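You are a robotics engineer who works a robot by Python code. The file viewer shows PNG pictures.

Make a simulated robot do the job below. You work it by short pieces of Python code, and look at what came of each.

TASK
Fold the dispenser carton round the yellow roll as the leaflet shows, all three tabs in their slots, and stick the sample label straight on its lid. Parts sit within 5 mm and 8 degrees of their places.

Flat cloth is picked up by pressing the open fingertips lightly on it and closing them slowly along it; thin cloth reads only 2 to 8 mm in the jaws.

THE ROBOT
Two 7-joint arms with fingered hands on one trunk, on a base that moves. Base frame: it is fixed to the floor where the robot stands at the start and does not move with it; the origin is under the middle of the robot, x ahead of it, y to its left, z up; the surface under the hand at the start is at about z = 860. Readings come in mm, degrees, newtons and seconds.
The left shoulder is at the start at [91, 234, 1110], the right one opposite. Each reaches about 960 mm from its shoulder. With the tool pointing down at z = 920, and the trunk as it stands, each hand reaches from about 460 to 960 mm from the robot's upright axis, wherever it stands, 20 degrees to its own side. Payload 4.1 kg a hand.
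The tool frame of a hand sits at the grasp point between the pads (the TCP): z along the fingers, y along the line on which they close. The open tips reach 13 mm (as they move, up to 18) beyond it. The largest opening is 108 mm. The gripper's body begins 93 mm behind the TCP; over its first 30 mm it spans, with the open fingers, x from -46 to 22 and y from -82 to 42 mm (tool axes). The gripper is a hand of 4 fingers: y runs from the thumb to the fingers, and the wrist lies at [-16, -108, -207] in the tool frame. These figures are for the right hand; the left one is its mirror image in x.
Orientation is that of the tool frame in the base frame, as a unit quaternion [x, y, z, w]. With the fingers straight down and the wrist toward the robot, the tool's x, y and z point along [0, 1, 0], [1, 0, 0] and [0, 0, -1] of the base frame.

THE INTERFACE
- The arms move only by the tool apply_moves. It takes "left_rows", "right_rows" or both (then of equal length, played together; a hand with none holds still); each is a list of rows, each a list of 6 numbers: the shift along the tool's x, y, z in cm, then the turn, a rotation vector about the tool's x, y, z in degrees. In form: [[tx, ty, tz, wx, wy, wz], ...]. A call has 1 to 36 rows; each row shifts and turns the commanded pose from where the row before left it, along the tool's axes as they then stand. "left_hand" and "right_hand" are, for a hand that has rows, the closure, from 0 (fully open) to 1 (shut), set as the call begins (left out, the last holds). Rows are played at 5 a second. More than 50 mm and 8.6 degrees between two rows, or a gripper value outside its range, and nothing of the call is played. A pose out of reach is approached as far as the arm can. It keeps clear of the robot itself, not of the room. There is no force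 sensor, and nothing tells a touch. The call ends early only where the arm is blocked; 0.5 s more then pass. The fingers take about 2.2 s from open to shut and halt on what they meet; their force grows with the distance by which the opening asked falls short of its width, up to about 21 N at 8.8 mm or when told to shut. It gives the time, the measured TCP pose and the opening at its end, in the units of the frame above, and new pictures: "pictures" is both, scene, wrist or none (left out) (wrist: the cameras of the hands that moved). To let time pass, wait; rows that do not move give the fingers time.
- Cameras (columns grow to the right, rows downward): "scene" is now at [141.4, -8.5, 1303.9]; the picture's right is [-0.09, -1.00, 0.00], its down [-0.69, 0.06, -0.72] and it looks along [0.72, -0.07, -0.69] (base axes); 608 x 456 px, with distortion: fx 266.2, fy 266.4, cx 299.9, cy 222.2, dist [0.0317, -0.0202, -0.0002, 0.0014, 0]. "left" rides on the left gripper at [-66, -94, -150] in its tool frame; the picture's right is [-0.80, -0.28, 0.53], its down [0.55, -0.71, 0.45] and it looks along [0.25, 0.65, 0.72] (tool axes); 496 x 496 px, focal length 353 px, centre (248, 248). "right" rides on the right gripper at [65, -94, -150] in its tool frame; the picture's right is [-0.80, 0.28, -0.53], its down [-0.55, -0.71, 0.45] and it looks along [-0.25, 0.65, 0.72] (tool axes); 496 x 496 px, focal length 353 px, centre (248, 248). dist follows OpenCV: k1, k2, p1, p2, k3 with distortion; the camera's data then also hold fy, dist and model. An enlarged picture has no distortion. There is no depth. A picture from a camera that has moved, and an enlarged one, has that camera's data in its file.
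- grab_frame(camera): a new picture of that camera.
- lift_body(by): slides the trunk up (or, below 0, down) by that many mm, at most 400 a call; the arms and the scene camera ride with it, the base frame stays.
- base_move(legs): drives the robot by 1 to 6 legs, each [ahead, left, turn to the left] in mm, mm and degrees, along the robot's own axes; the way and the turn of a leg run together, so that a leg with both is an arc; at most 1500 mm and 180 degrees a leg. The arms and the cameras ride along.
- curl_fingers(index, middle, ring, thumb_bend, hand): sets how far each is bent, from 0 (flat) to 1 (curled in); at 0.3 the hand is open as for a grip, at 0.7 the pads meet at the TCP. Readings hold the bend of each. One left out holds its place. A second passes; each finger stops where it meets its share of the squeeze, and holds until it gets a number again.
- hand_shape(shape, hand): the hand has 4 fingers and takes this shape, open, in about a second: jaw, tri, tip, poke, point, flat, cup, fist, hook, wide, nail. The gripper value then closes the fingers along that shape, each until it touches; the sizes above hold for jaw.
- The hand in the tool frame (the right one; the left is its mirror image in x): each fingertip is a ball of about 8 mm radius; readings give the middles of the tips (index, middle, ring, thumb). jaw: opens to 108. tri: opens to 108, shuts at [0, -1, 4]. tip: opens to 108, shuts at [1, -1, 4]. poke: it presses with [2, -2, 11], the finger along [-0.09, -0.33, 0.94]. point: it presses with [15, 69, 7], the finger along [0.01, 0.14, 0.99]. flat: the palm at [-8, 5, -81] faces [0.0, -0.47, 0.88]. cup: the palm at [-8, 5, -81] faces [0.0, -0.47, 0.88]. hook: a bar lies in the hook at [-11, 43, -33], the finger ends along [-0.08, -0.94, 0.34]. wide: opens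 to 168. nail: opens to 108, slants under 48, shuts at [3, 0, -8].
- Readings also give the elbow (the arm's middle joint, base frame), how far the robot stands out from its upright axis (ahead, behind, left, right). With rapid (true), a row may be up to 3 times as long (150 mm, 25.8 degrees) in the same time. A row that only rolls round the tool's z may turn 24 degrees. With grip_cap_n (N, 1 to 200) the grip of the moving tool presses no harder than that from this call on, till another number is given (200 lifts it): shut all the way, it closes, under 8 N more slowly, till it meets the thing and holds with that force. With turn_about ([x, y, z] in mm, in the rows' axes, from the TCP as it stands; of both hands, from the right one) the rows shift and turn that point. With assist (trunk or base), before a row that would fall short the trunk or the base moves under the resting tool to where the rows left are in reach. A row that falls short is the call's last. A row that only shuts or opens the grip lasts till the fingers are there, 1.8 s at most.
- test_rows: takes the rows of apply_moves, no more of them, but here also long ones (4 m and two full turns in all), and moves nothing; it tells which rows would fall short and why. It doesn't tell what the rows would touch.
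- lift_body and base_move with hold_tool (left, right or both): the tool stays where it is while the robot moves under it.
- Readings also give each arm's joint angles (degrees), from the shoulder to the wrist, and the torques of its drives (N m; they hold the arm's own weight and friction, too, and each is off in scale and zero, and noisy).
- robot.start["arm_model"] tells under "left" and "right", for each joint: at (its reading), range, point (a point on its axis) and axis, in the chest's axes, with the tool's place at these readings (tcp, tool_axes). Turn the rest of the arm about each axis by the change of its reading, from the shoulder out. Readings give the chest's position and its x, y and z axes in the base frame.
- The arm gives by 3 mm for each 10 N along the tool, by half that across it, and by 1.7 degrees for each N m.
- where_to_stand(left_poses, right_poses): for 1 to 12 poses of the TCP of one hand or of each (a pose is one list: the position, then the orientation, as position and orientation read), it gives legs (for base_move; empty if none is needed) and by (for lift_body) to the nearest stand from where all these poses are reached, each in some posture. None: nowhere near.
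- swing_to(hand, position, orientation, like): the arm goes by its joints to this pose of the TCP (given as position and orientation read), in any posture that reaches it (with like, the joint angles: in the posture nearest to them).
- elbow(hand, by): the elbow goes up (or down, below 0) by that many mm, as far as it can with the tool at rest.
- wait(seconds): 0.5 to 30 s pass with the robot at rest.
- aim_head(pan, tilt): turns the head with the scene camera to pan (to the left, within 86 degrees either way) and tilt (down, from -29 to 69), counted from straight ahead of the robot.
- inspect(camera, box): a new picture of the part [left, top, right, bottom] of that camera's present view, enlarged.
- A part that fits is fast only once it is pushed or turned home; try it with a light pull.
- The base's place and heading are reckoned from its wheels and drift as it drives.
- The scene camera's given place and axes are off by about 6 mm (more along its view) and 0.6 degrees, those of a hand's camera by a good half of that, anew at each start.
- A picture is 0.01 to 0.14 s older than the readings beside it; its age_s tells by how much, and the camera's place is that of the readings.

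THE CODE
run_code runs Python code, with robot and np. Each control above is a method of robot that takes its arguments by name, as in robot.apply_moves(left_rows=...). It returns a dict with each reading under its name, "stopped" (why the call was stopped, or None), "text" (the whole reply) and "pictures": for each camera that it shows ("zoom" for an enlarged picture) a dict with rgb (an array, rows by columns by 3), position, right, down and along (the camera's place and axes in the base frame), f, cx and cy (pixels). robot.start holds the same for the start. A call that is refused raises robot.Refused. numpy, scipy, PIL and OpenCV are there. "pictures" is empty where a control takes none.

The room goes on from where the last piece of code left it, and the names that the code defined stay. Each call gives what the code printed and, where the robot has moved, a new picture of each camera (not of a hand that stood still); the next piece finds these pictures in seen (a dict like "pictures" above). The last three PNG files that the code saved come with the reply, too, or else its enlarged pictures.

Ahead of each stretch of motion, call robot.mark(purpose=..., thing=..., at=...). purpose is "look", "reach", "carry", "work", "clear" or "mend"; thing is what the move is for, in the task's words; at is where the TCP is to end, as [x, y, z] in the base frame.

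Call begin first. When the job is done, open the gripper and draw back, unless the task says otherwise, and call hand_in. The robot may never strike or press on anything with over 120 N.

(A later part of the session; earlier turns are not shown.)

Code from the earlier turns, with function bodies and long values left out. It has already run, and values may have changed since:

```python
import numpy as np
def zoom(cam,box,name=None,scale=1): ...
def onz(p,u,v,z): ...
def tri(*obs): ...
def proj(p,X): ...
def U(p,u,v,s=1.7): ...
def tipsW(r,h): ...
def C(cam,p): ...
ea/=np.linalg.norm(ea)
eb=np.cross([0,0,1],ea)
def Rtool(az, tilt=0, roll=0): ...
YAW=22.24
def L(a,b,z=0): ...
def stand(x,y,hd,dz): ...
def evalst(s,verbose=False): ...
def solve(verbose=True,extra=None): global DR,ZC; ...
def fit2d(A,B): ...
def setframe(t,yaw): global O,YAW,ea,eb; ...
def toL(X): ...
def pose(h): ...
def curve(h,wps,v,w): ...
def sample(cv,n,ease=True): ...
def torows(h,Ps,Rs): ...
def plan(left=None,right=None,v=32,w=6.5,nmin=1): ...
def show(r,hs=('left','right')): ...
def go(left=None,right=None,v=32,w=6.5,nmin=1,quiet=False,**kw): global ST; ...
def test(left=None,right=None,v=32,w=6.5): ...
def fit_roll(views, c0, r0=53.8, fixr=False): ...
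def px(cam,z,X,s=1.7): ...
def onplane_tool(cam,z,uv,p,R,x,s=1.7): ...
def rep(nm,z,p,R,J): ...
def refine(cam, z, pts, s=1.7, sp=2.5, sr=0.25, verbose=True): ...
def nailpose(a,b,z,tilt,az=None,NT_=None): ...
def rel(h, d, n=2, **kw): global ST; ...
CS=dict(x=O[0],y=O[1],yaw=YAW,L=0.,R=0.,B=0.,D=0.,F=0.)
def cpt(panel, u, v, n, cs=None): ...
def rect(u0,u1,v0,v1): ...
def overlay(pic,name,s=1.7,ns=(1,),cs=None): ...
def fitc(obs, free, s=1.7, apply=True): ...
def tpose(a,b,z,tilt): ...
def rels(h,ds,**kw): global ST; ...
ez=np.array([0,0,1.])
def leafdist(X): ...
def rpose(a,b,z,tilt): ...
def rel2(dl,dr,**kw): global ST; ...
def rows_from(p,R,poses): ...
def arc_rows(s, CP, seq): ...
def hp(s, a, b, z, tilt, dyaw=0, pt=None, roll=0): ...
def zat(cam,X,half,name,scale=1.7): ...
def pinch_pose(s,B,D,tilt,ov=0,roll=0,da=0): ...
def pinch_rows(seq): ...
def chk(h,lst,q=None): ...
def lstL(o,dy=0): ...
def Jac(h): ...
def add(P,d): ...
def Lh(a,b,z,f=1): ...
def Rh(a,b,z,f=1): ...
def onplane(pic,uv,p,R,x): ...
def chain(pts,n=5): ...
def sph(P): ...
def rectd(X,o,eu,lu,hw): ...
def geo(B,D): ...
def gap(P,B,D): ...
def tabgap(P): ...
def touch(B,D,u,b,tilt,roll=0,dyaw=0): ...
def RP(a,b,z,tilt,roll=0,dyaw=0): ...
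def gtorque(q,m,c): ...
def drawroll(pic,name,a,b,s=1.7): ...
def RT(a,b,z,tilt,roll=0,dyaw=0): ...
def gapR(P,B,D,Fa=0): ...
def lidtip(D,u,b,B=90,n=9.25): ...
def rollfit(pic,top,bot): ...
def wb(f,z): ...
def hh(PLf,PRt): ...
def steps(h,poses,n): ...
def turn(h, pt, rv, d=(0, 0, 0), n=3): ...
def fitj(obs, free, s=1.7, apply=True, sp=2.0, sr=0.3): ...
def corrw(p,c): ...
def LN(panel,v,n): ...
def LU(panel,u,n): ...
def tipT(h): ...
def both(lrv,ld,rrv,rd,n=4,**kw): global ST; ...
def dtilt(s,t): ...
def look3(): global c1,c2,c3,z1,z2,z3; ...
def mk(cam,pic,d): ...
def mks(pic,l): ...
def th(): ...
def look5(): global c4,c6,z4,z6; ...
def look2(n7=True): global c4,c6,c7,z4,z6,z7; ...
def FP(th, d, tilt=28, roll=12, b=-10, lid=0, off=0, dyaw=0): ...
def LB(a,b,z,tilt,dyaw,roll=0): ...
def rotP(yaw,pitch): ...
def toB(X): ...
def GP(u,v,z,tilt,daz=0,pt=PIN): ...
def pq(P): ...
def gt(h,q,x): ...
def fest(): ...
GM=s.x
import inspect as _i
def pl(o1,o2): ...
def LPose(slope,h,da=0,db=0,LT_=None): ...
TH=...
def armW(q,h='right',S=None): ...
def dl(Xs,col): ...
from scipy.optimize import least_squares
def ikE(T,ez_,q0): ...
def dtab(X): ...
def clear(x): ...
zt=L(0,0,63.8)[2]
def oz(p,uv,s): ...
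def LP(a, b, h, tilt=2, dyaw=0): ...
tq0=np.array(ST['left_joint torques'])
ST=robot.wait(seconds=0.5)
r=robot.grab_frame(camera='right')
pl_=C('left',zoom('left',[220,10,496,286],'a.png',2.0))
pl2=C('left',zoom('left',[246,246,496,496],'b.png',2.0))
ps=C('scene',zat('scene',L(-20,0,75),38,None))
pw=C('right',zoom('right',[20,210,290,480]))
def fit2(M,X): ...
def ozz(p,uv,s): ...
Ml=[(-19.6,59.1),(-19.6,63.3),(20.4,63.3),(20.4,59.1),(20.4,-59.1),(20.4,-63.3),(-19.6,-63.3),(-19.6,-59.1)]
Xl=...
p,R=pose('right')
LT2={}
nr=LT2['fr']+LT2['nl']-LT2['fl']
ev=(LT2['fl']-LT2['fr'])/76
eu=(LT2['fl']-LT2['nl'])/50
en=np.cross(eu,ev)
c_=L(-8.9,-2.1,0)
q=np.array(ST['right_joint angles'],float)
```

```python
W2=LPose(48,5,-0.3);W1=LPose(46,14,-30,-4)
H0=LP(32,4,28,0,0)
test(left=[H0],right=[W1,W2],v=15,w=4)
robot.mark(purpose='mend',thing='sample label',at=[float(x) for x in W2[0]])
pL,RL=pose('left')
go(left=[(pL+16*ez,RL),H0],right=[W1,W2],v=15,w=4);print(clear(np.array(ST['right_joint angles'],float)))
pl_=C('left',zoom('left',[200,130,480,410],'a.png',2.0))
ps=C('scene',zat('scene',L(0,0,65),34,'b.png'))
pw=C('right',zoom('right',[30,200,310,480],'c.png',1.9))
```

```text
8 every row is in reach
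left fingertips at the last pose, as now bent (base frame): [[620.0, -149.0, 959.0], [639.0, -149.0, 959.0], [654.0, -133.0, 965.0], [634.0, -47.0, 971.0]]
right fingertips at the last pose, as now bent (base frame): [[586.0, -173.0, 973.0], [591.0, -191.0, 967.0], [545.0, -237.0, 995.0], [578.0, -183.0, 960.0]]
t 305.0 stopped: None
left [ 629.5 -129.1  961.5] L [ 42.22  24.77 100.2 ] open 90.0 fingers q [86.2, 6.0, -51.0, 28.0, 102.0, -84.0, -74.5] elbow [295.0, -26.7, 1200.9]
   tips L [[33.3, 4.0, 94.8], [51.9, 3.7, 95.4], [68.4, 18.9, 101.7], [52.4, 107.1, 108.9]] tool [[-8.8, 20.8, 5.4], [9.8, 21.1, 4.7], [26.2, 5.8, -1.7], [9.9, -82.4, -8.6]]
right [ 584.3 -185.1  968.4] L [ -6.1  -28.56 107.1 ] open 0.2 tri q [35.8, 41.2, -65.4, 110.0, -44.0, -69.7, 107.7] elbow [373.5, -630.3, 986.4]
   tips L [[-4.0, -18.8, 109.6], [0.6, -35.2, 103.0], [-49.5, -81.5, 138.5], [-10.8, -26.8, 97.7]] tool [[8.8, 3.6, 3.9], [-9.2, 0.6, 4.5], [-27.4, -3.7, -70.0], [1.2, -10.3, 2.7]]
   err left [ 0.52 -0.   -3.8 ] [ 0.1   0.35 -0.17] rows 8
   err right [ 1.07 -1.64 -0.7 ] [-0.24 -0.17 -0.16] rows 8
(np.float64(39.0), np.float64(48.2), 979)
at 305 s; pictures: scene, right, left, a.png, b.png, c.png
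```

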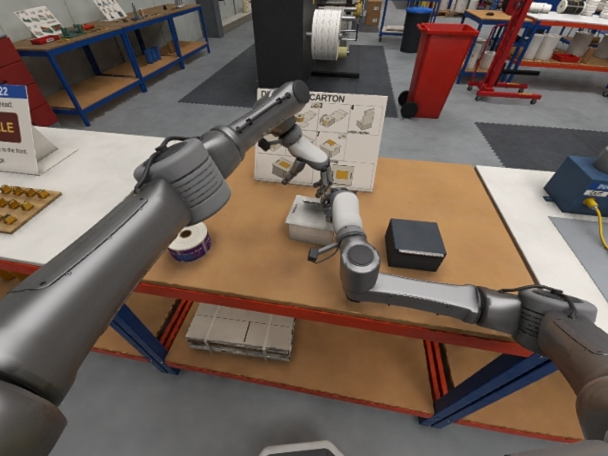

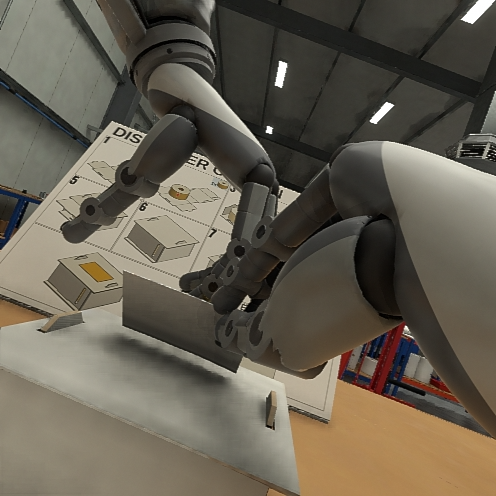

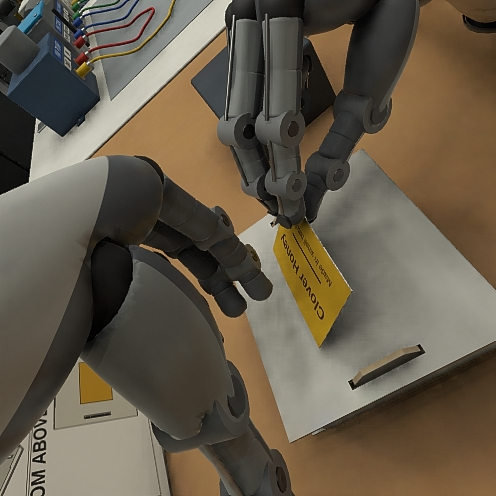

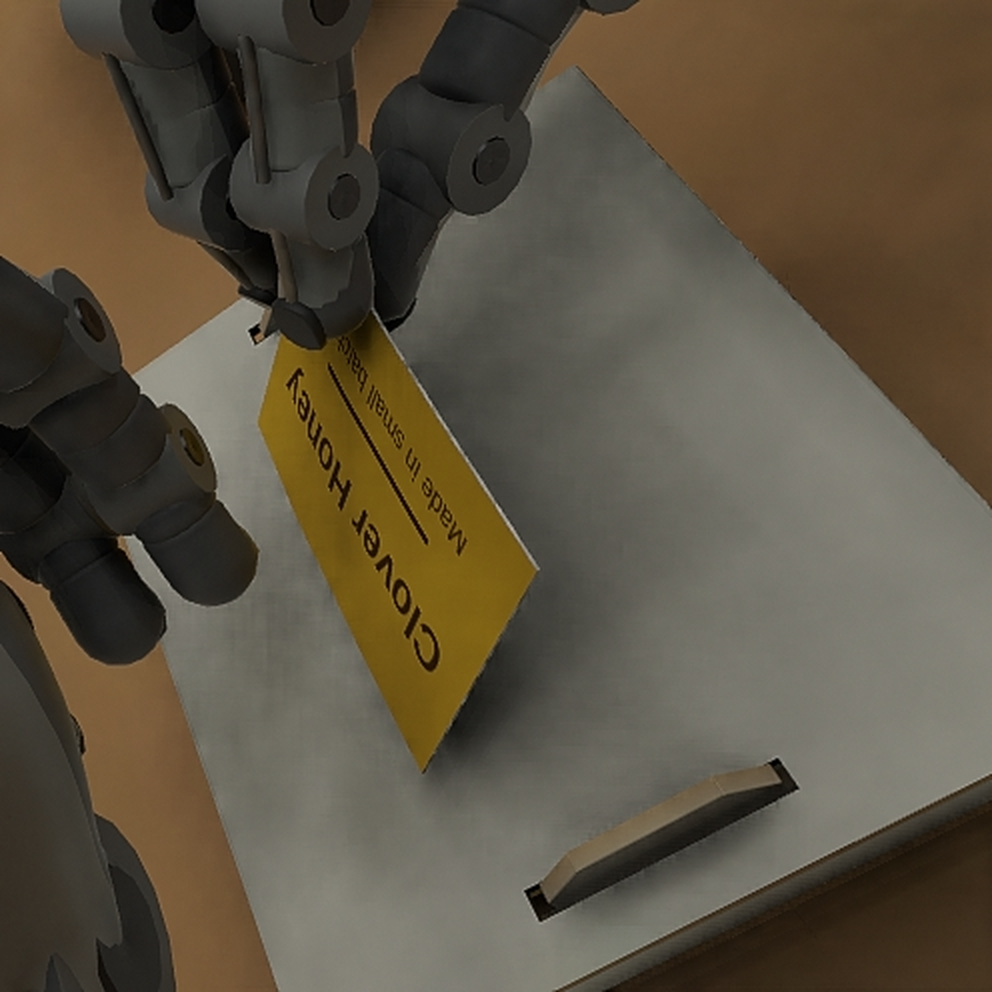

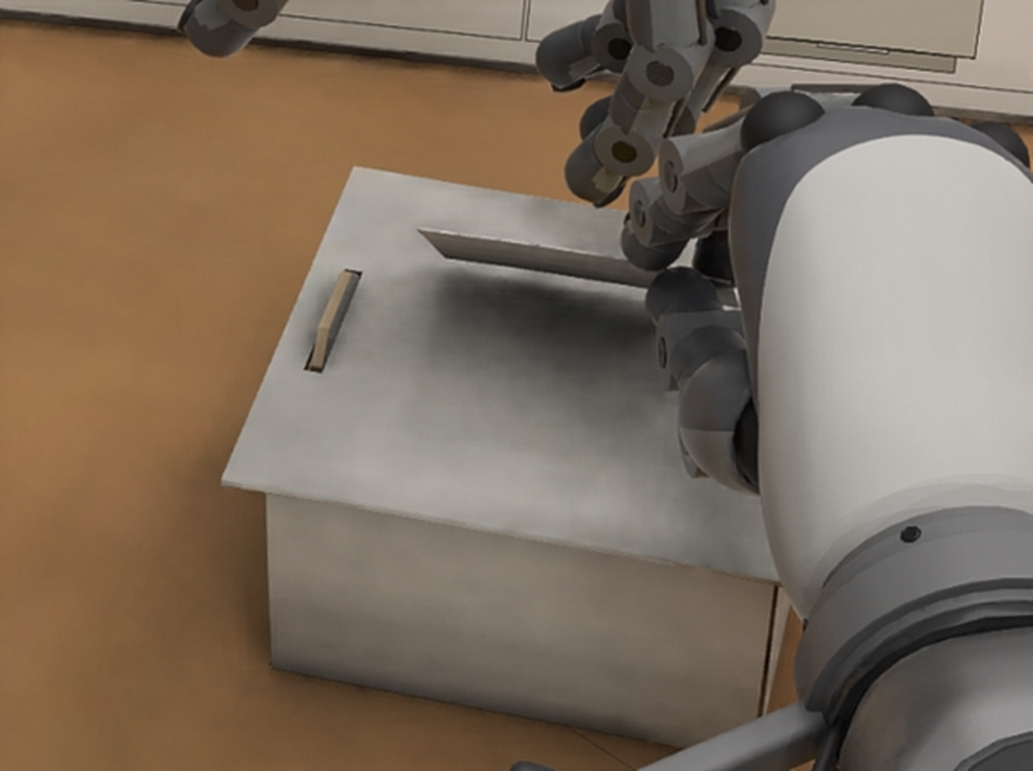

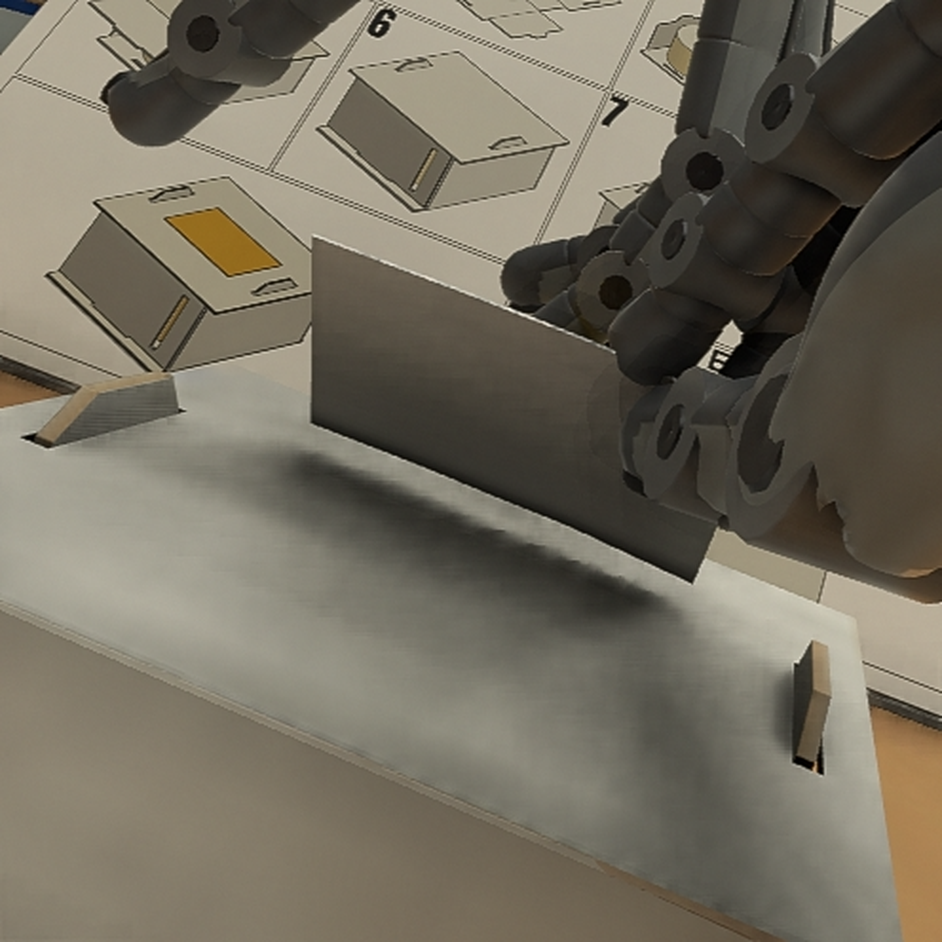

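```python
LM={'Lfi':(20.4,59.1),'Lfo':(20.4,63.3),'Lni':(-19.6,59.1),'Lno':(-19.6,63.3),'Rfi':(20.4,-59.1),'Rfo':(20.4,-63.3),'Rni':(-19.6,-59.1),'Rno':(-19.6,-63.3),'fl':(62.3,71.9),'fr':(62.3,-71.9),'nl':(-61,71.9),'nr':(-61,-71.9)}
def reg(pic,s,d,sp=3,sr=0.5):
    X=np.array([L(*LM[k],63.8) for k in d]);uv=np.array(list(d.values()),float)
    def f(c):
        q_=corrw(pic,c);return np.r_[(((proj(q_,X)+.5)*s-.5-uv)/1.5).ravel(),c[:3]/sp,c[3:]/sr]
    r=least_squares(f,np.zeros(6));print('reg',np.round(r.x,2),'rms px',round(float(np.sqrt((r.fun[:-6]**2).mean())*1.5),2));return corrw(pic,r.x)
A_=reg(pl_,2,{'Lfi':(524,888),'Lfo':(539,922),'Lni':(780,758),'Lno':(799,789),'Rfi':(255,346),'Rfo':(247,331),'nr':(577,67)})
B_=reg(pw,1.9,{'Lno':(20,437),'Lni':(48,448),'Lfi':(186,411),'Rfi':(793,664),'Rni':(793,763),'Rno':(824,774),'fr':(857,619)})
Q={}
for nm,a,b in [('nl',(539,570),(313,236)),('fl',(425,772),(311,422)),('fr',(258,423),(693,583))]:
    X,e=tri(U(A_,*a,2),U(B_,*b,1.9));Q[nm]=X;print(nm,np.round(toL(X),1),np.round(e,2))
```

```text
reg [ 0.66  1.73 -0.12 -0.15  0.17  0.11] rms px 1.8
reg [ 1.29 -2.18 -1.21  0.07 -0.17  0.02] rms px 1.28
nl [ -8.3  38.  105.5] [0.09 0.09]
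fl [25.  38.6 69.1] [0.17 0.17]
fr [ 25.9 -37.6  68.3] [0.03 0.03]
at 305 s; pictures: none, as the robot has not moved
```

```python
p,R=pose('right')
robot.mark(purpose='work',thing='sample label',at=[float(x) for x in p-9.8*ea-18*ez])
rel2(None,[-0.2*ea-0.4*eb-4.6*ez,-3.3*ea-3.8*ez,-2.9*ea-3.8*ez,-2.1*ea-3.2*ez,-1.3*ea-2.4*ez]);print('moved',toL(pose('right')[0])-toL(p));fest();print(clear(np.array(ST['right_joint angles'],float)))
pl_=C('left',zoom('left',[200,130,480,410],'a.png',2.0))
ps=C('scene',zat('scene',L(0,0,65),34,'b.png'))
pw=C('right',zoom('right',[30,200,310,480],'c.png',1.9))
```

```text
t 306.4 stopped: None
right [ 573.1 -183.7  951.7] L [-17.2  -26.53  90.4 ] open 0.2 tri q [34.0, 40.3, -66.0, 109.1, -46.7, -69.8, 108.7] elbow [363.3, -632.6, 970.2]
   tips L [[-15.1, -16.8, 92.9], [-10.5, -33.2, 86.3], [-60.5, -79.5, 121.8], [-22.0, -24.8, 81.0]] tool [[8.8, 3.6, 3.9], [-9.2, 0.6, 4.5], [-27.4, -3.7, -70.0], [1.2, -10.3, 2.7]]
moved [-11.1    2.04 -16.7 ]
excess wrist torque [-0.08 -0.03 -0.15] all [15.08, 5.66, 9.01, 6.78, -1.0, -0.15, -0.11]
(np.float64(22.2), np.float64(30.8), 969)
at 306 s; pictures: scene, right, a.png, b.png, c.png
```

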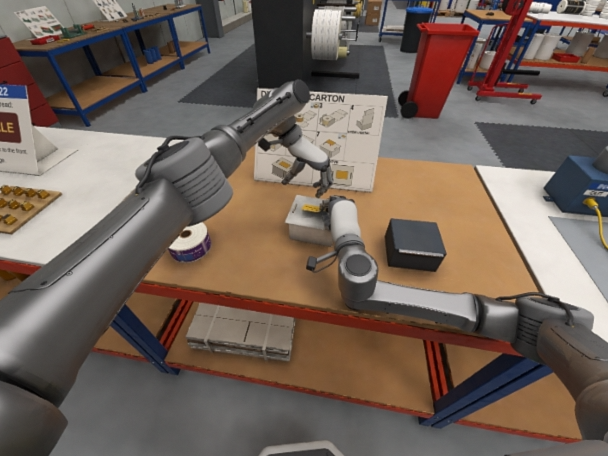

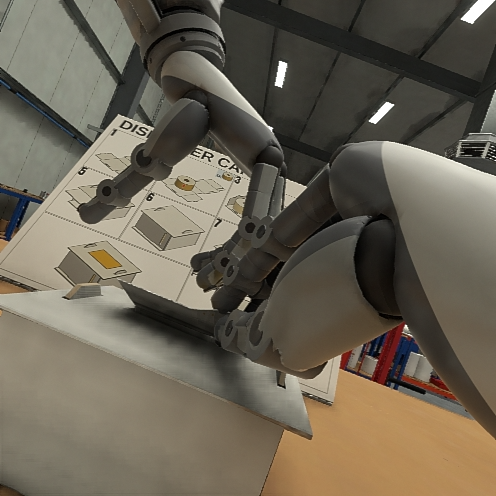

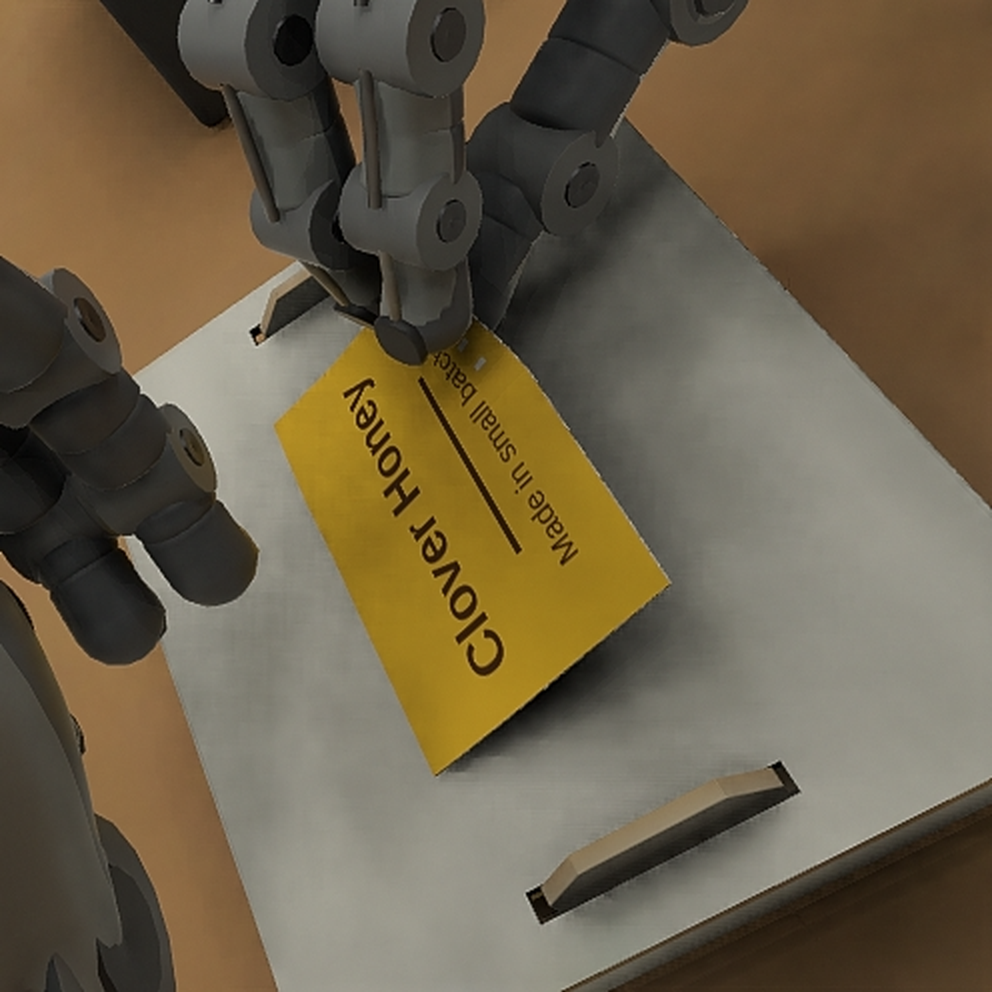

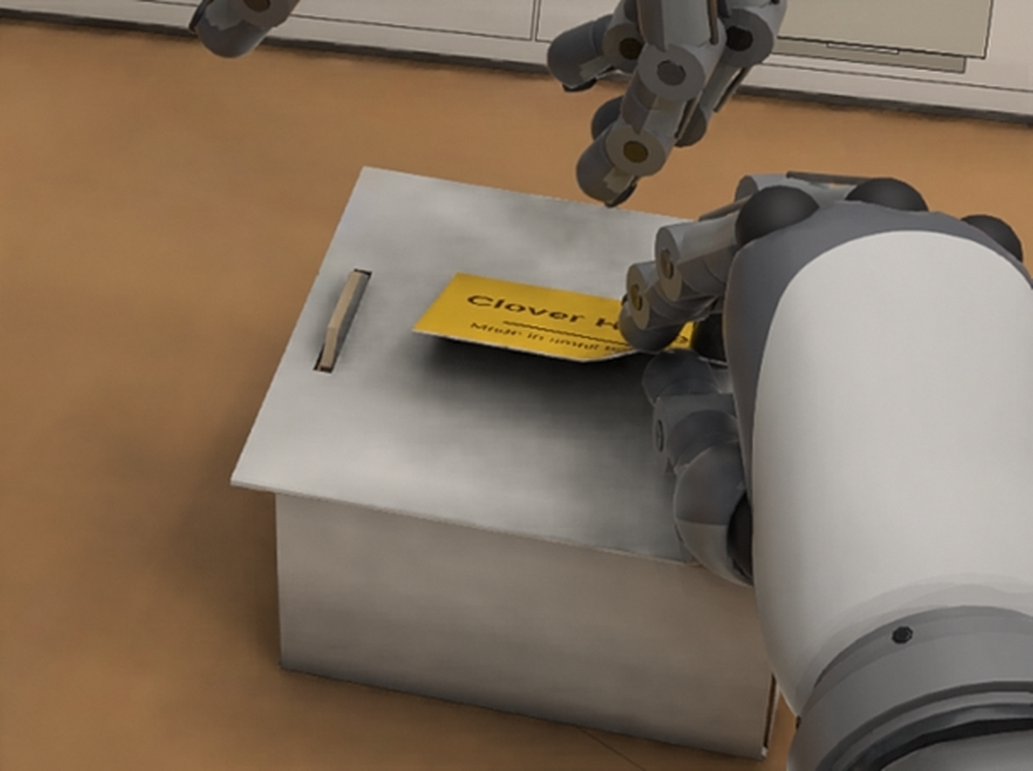

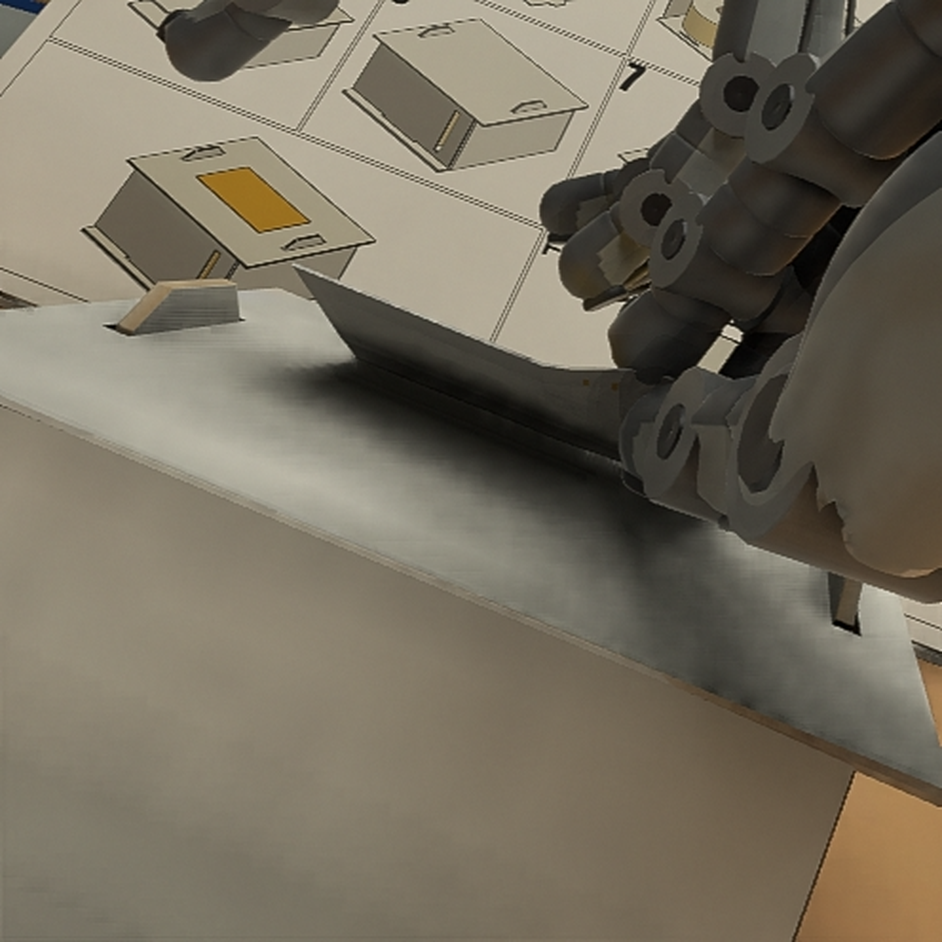

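```python
A_=reg(pl_,2,{'Lfi':(526,890),'Lfo':(540,924),'Lni':(781,761),'Lno':(801,792),'Rfi':(256,347),'Rfo':(248,332)})
def ozh(p,uv,s,h=0.5): return np.round(toL(onz(*U(p,*uv,s),zt+h))[:2],1)
print('fl',ozh(A_,(436,775),2),'fr',ozh(A_,(274,426),2))
S_=reg(ps,1.7,{'fl':(363,167),'nl':(231,481),'Lfi':(372,271),'Lno':(314,369)})
print('scene fl',ozh(S_,(457,273),1.7),'far',ozh(S_,(620,298),1.7))
X,e=tri(U(A_,436,775,2),U(S_,457,273));print(toL(X),e)
X,e=tri(U(A_,671,583,2),U(S_,411,332));print('nl',toL(X),e)
print(np.round(toL(tipsW(ST,'left')),1),ST['left_joint torques'],ST['left_joint angles'])
```

```text
reg [ 0.96  0.13  1.91 -0.08  0.19  0.01] rms px 1.63
fl [24.8 37.6] fr [ 24.1 -38.5]
reg [ 0.72  0.08 -0.62  0.16  0.06 -0.17] rms px 1.51
scene fl [24.9 37.5] far [25.6 -4.8]
[24.81 37.54 64.35] [0.07095791977245573, 0.07095791977257174]
nl [-20.91  37.98  83.48] [0.16666813069957243, 0.1666681306995142]
[[ 33.4   3.8  94.8]
 [ 52.    3.5  95.4]
 [ 68.4  18.7 101.7]
 [ 52.2 106.9 109.1]] [28.27, 5.68, 5.58, 3.94, -0.23, 0.08, 0.08] [86.2, 6.0, -51.0, 28.0, 101.9, -84.0, -74.5]
at 306 s; pictures: none, as the robot has not moved
```

```python
def lforce(tq0):
    q_=np.array(ST['left_joint angles'],float);P_,Rt,pts,axs=armW(q_,'left')
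    J=np.cross(axs,P_-pts)[:,2]/1000
    dt=np.array(ST['left_joint torques'])-gt('left',q_,GM)-tq0
    print('dtau',np.round(dt,2),'lever',np.round(J,2),'press N ~',round(float(-(J@dt)/(J@J)),1))
def ltq(): return np.array(ST['left_joint torques'])-gt('left',np.array(ST['left_joint angles'],float),GM)
p,R=pose('left');ti=toL(tipsW(ST,'left'))[0];d=(19-ti[0])*ea+(1-ti[1])*eb+(80.5-ti[2])*ez
robot.mark(purpose='work',thing='sample label',at=[float(x) for x in p+d-9*ez])
rel2([d*0.3,d*0.4,d*0.3],[0.8*ea-0.7*ez,0.8*ea-0.7*ez+0.3*eb,0.6*ea-0.6*ez]);tq0=ltq();print(np.round(tq0,2))
pl_=C('left',zoom('left',[180,150,440,410],'a.png',2.0))
ps=C('scene',zat('scene',L(0,0,65),34,'b.png'))
```

```text
t 307.8 stopped: None
left [ 614.5 -133.4  947.6] L [27.   21.33 86.3 ] open 90.0 fingers q [84.7, 14.1, -66.0, 44.6, 114.2, -75.1, -68.2] elbow [284.6, 22.6, 1199.1]
   tips L [[18.2, 0.6, 80.7], [36.8, 0.3, 81.4], [53.2, 15.5, 88.0], [37.0, 103.6, 95.7]] tool [[-8.8, 20.8, 5.4], [9.8, 21.1, 4.7], [26.2, 5.8, -1.7], [9.9, -82.4, -8.6]]
right [ 575.2 -184.1  948.2] L [-15.13 -27.05  86.9 ] open 0.2 tri q [34.4, 40.5, -66.6, 108.5, -46.7, -69.7, 109.7] elbow [363.3, -632.3, 974.3]
   tips L [[-13.1, -17.3, 89.4], [-8.5, -33.7, 82.8], [-58.4, -80.0, 118.3], [-19.9, -25.3, 77.5]] tool [[8.8, 3.6, 3.9], [-9.2, 0.6, 4.5], [-27.4, -3.7, -70.0], [1.2, -10.3, 2.7]]
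Traceback (most recent call last):
  File "code260", line 9, in <module>
    rel2([d*0.3,d*0.4,d*0.3],[0.8*ea-0.7*ez,0.8*ea-0.7*ez+0.3*eb,0.6*ea-0.6*ez]);tq0=ltq();print(np.round(tq0,2))
                                                                                     ~~~^^
  File "code260", line 6, in ltq
    def ltq(): return np.array(ST['left_joint torques'])-gt('left',np.array(ST['left_joint angles'],float),GM)
                      ~~~~~~~~~~~~~~~~~~~~~~~~~~~~~~~~~~^~~~~~~~~~~~~~~~~~~~~~~~~~~~~~~~~~~~~~~~~~~~~~~~~~~~~~
ValueError: operands could not be broadcast together with shapes (7,) (3,)
at 308 s; pictures: scene, left
```

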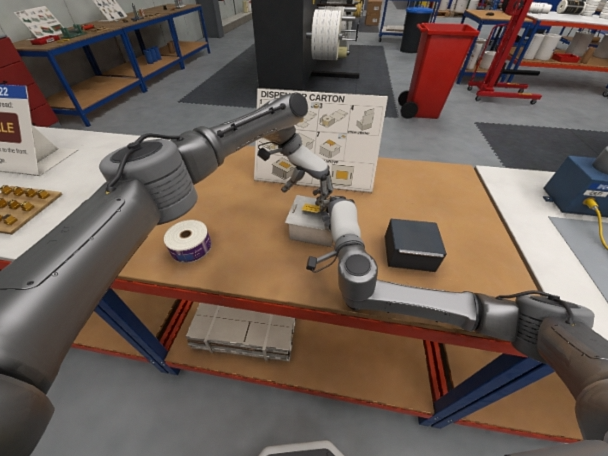

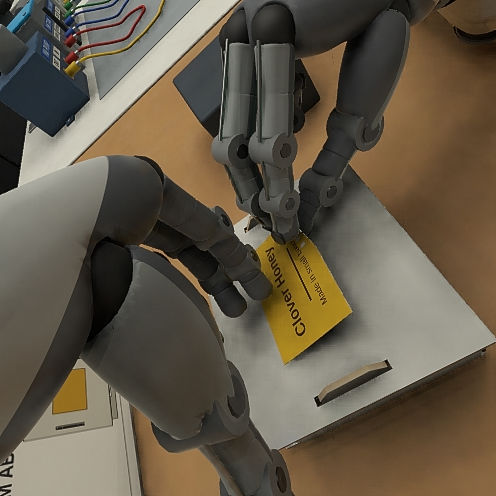

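```python
def ltq(): return np.array(ST['left_joint torques'])
def lforce(tq0):
    q_=np.array(ST['left_joint angles'],float);P_,Rt,pts,axs=armW(q_,'left')
    J=np.cross(axs,P_-pts)[:,2]/1000;dt=ltq()-tq0
    print('dtau',np.round(dt,2),'lever',np.round(J,2),'press N ~',round(float(-(J@dt)/(J@J)),1))
tq0=ltq()
rel2([-4*ez,-3*ez,-2.5*ez],None);lforce(tq0)
pl_=C('left',zoom('left',[180,150,440,410],'a.png',2.0))
ps=C('scene',zat('scene',L(0,0,65),34,'b.png'))
```

```text
t 308.9 stopped: None
left [ 612.5 -131.9  939.4] L [25.08 22.94 78.1 ] open 90.2 fingers q [84.0, 13.7, -65.9, 44.1, 113.7, -74.8, -68.8] elbow [282.7, 24.0, 1189.8]
   tips L [[16.3, 2.2, 72.5], [34.9, 1.9, 73.3], [51.3, 17.1, 79.8], [35.0, 105.3, 87.4]] tool [[-8.8, 20.8, 5.4], [9.8, 21.1, 4.7], [26.2, 5.8, -1.7], [9.9, -82.4, -8.6]]
dtau [ 0.12  0.17 -0.56  0.13  0.12  0.08  0.03] lever [0.62 0.15 0.29 0.06 0.05 0.03 0.01] press N ~ 0.1
at 309 s; pictures: scene, left, a.png, b.png
```

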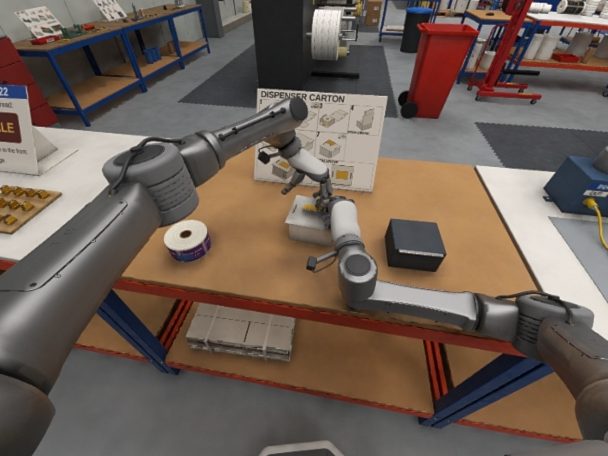

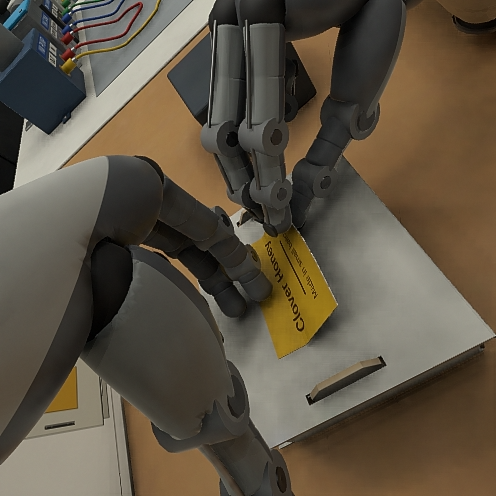

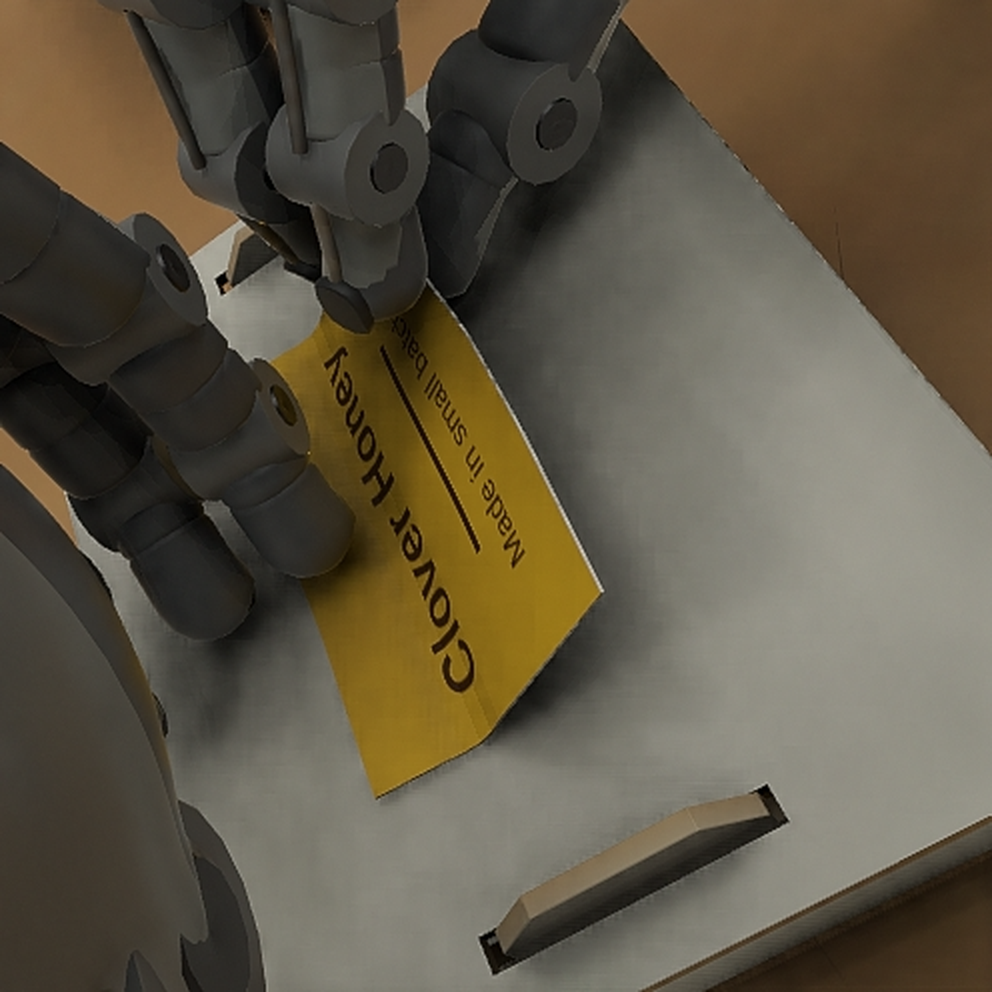

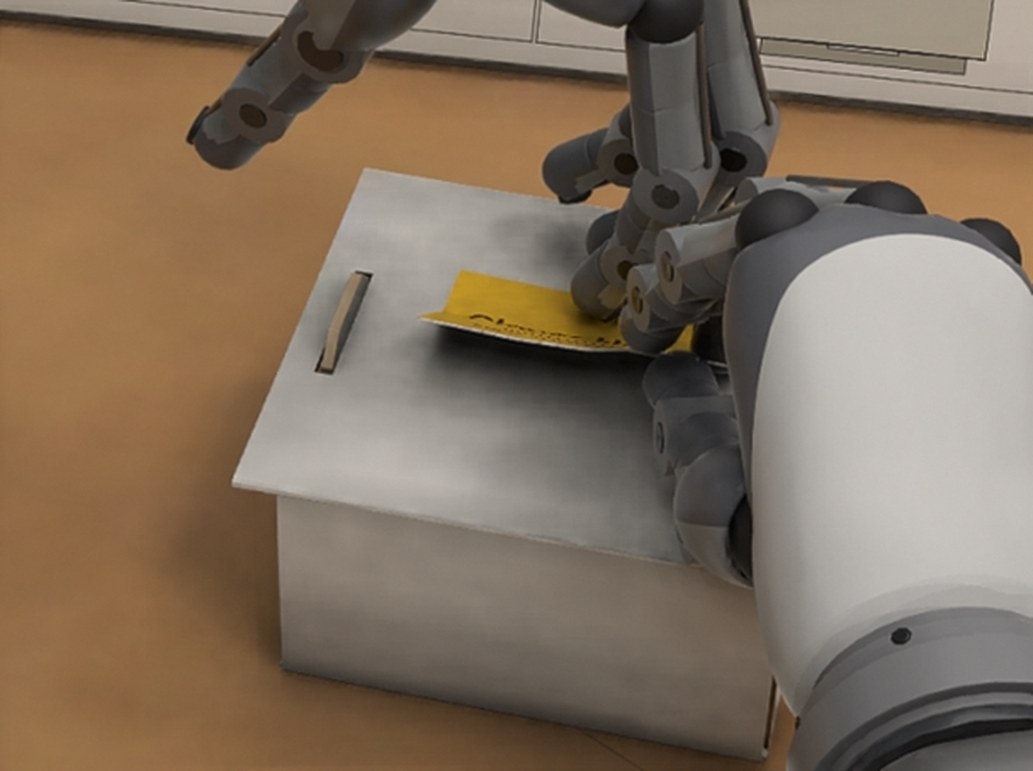

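```python
A_=reg(pl_,2,{'Lfi':(477,937),'Lfo':(493,975),'Lni':(768,784),'Lno':(790,821),'Rfi':(223,296),'Rfo':(214,279)})
for nm,u in [('fl',(376,798)),('far',(305,590)),('right edge',(275,359)),('hinge l',(488,739)),('hinge r',(320,326))]: print(nm,ozh(A_,u,2))
S_=reg(ps,1.7,{'fl':(364,169),'nl':(233,483),'Lfi':(373,273),'Lno':(315,371)})
print('scene fl',ozh(S_,(461,271),1.7),'far',ozh(S_,(570,290),1.7))
X,e=tri(U(A_,376,798,2),U(S_,461,271));print(toL(X),e)
```

```text
reg [ 1.25  1.01  0.15 -0.26  0.01  0.1 ] rms px 1.47
fl [26.3 37.1]
far [25.3  3.3]
right edge [ 15.6 -38.6]
hinge l [ 8.7 37.7]
hinge r [  6.1 -38.9]
reg [ 0.57  0.2  -0.47  0.21  0.07 -0.22] rms px 1.44
scene fl [26.6 37.1] far [26.1  8.5]
[26.31 37.11 64.5 ] [0.07009510903687774, 0.07009510903663599]
at 309 s; pictures: none, as the robot has not moved
```

```python
rel2([-2*ez+0.6*ea,-2*ez+0.6*ea,-1.5*ez,0*ez],None);lforce(tq0)
pl_=C('left',zoom('left',[180,150,440,410],'a.png',2.0))
ps=C('scene',zat('scene',L(0,0,65),34,'b.png'))
```

```text
t 310.2 stopped: None
left [ 614.  -133.7  937.5] L [26.48 21.06 76.2 ] open 89.8 fingers q [83.9, 12.9, -65.3, 42.5, 113.8, -75.3, -69.7] elbow [283.7, 18.0, 1189.6]
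   tips L [[19.0, 1.5, 72.1], [36.4, 0.3, 72.7], [52.7, 15.2, 77.8], [36.5, 103.5, 84.8]] tool [[-7.5, 19.6, 4.1], [9.9, 20.8, 3.5], [26.2, 5.8, -1.7], [9.9, -82.4, -8.6]]
dtau [-5.46  0.38 -3.3  -0.6  -1.07 -0.03 -0.16] lever [0.62 0.15 0.29 0.07 0.05 0.03 0.01] press N ~ 8.8
at 310 s; pictures: scene, a.png, b.png
```

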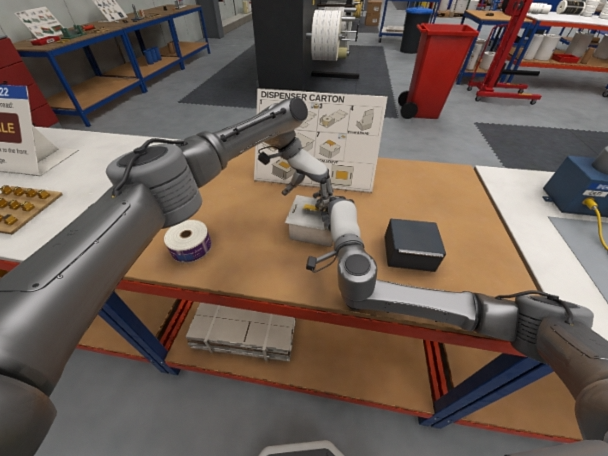

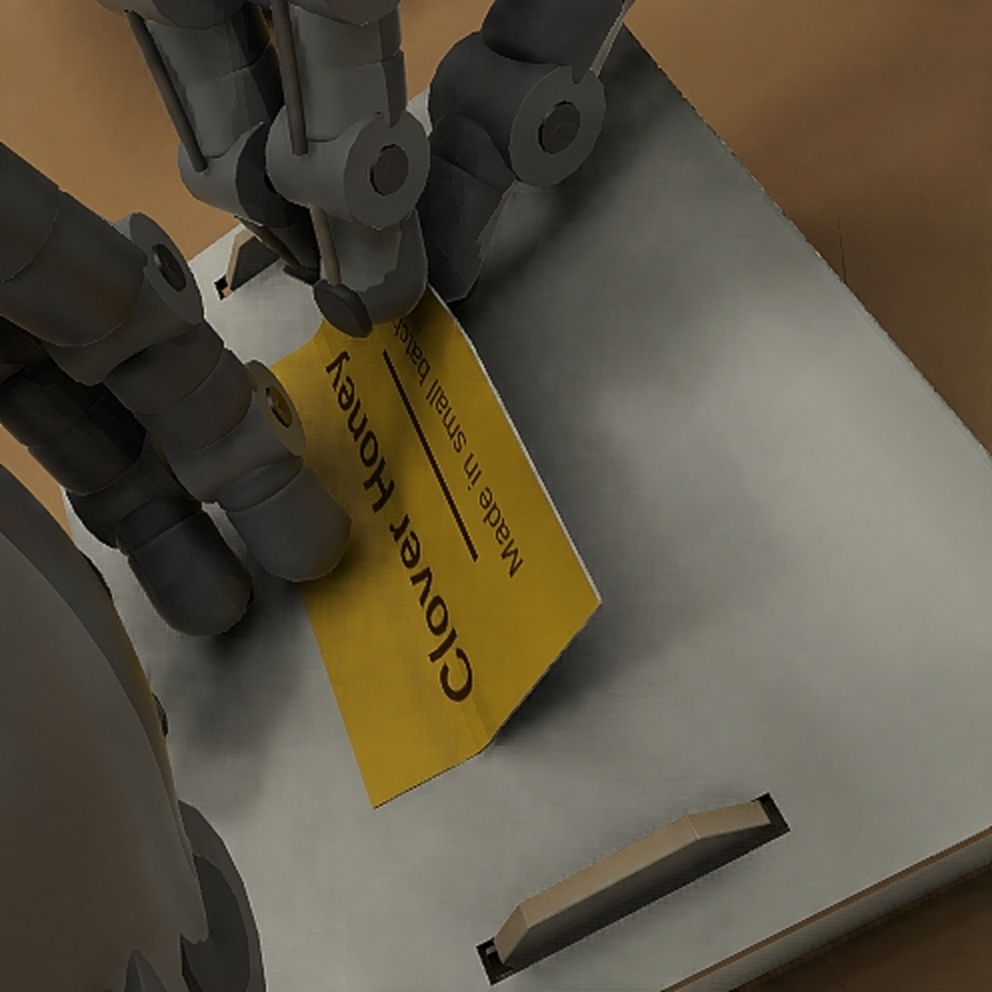

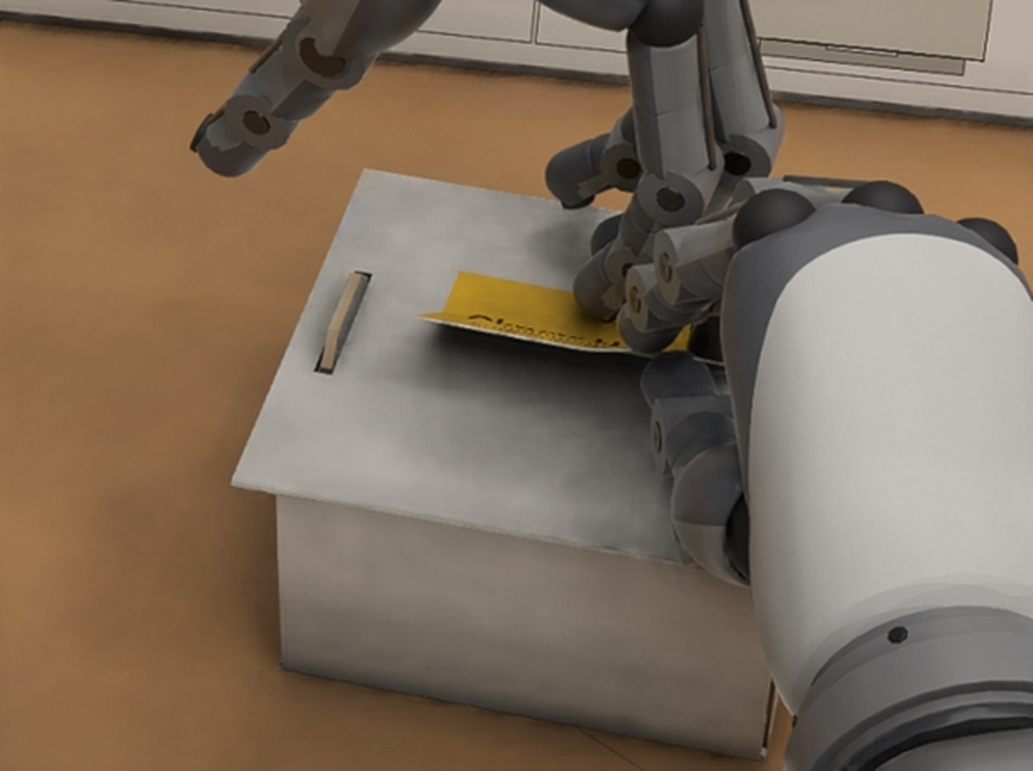

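```python
p,R=pose('left')
robot.mark(purpose='work',thing='sample label',at=[float(x) for x in p-24*eb+7*ez])
rel2([-2*ez,0*ez,0*ez],None);lforce(tq0)
rel2([6*ez,6*ez-3*eb,1.5*ez-11*eb,-10*eb],None);lforce(tq0)
pl_=C('left',zoom('left',[180,170,460,450],'a.png',2.0))
ps=C('scene',zat('scene',L(0,0,65),34,'b.png'))
```

```text
t 311.3 stopped: None
left [ 614.  -133.8  937.9] L [26.47 20.96 76.6 ] open 86.6 fingers q [84.0, 12.6, -65.1, 41.8, 113.8, -75.6, -70.0] elbow [283.2, 14.9, 1190.7]
   tips L [[18.0, 2.6, 72.2], [37.1, -2.8, 71.2], [52.7, 15.1, 78.2], [36.5, 103.4, 85.0]] tool [[-8.4, 18.4, 4.5], [10.7, 23.7, 5.4], [26.2, 5.8, -1.7], [9.9, -82.4, -8.6]]
dtau [-7.6  -1.94 -4.   -0.93 -1.33  0.1  -0.33] lever [0.62 0.15 0.28 0.07 0.05 0.03 0.01] press N ~ 12.7
t 312.6 stopped: None
left [ 616.7 -158.2  944.4] L [27.78 -3.55 83.1 ] open 90.4 fingers q [85.9, 11.8, -67.5, 43.3, 115.3, -73.9, -67.4] elbow [285.8, 6.5, 1198.6]
   tips L [[18.8, -23.9, 78.6], [36.8, -25.0, 79.0], [54.0, -9.4, 84.8], [37.8, 78.8, 92.4]] tool [[-9.0, 20.4, 4.3], [9.0, 21.5, 3.9], [26.2, 5.8, -1.7], [9.9, -82.4, -8.6]]
dtau [-0.52  1.9   0.67  0.28  0.16  0.13  0.08] lever [0.61 0.16 0.29 0.05 0.05 0.03 0.01] press N ~ -0.4
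at 313 s; pictures: scene, left, a.png, b.png
```

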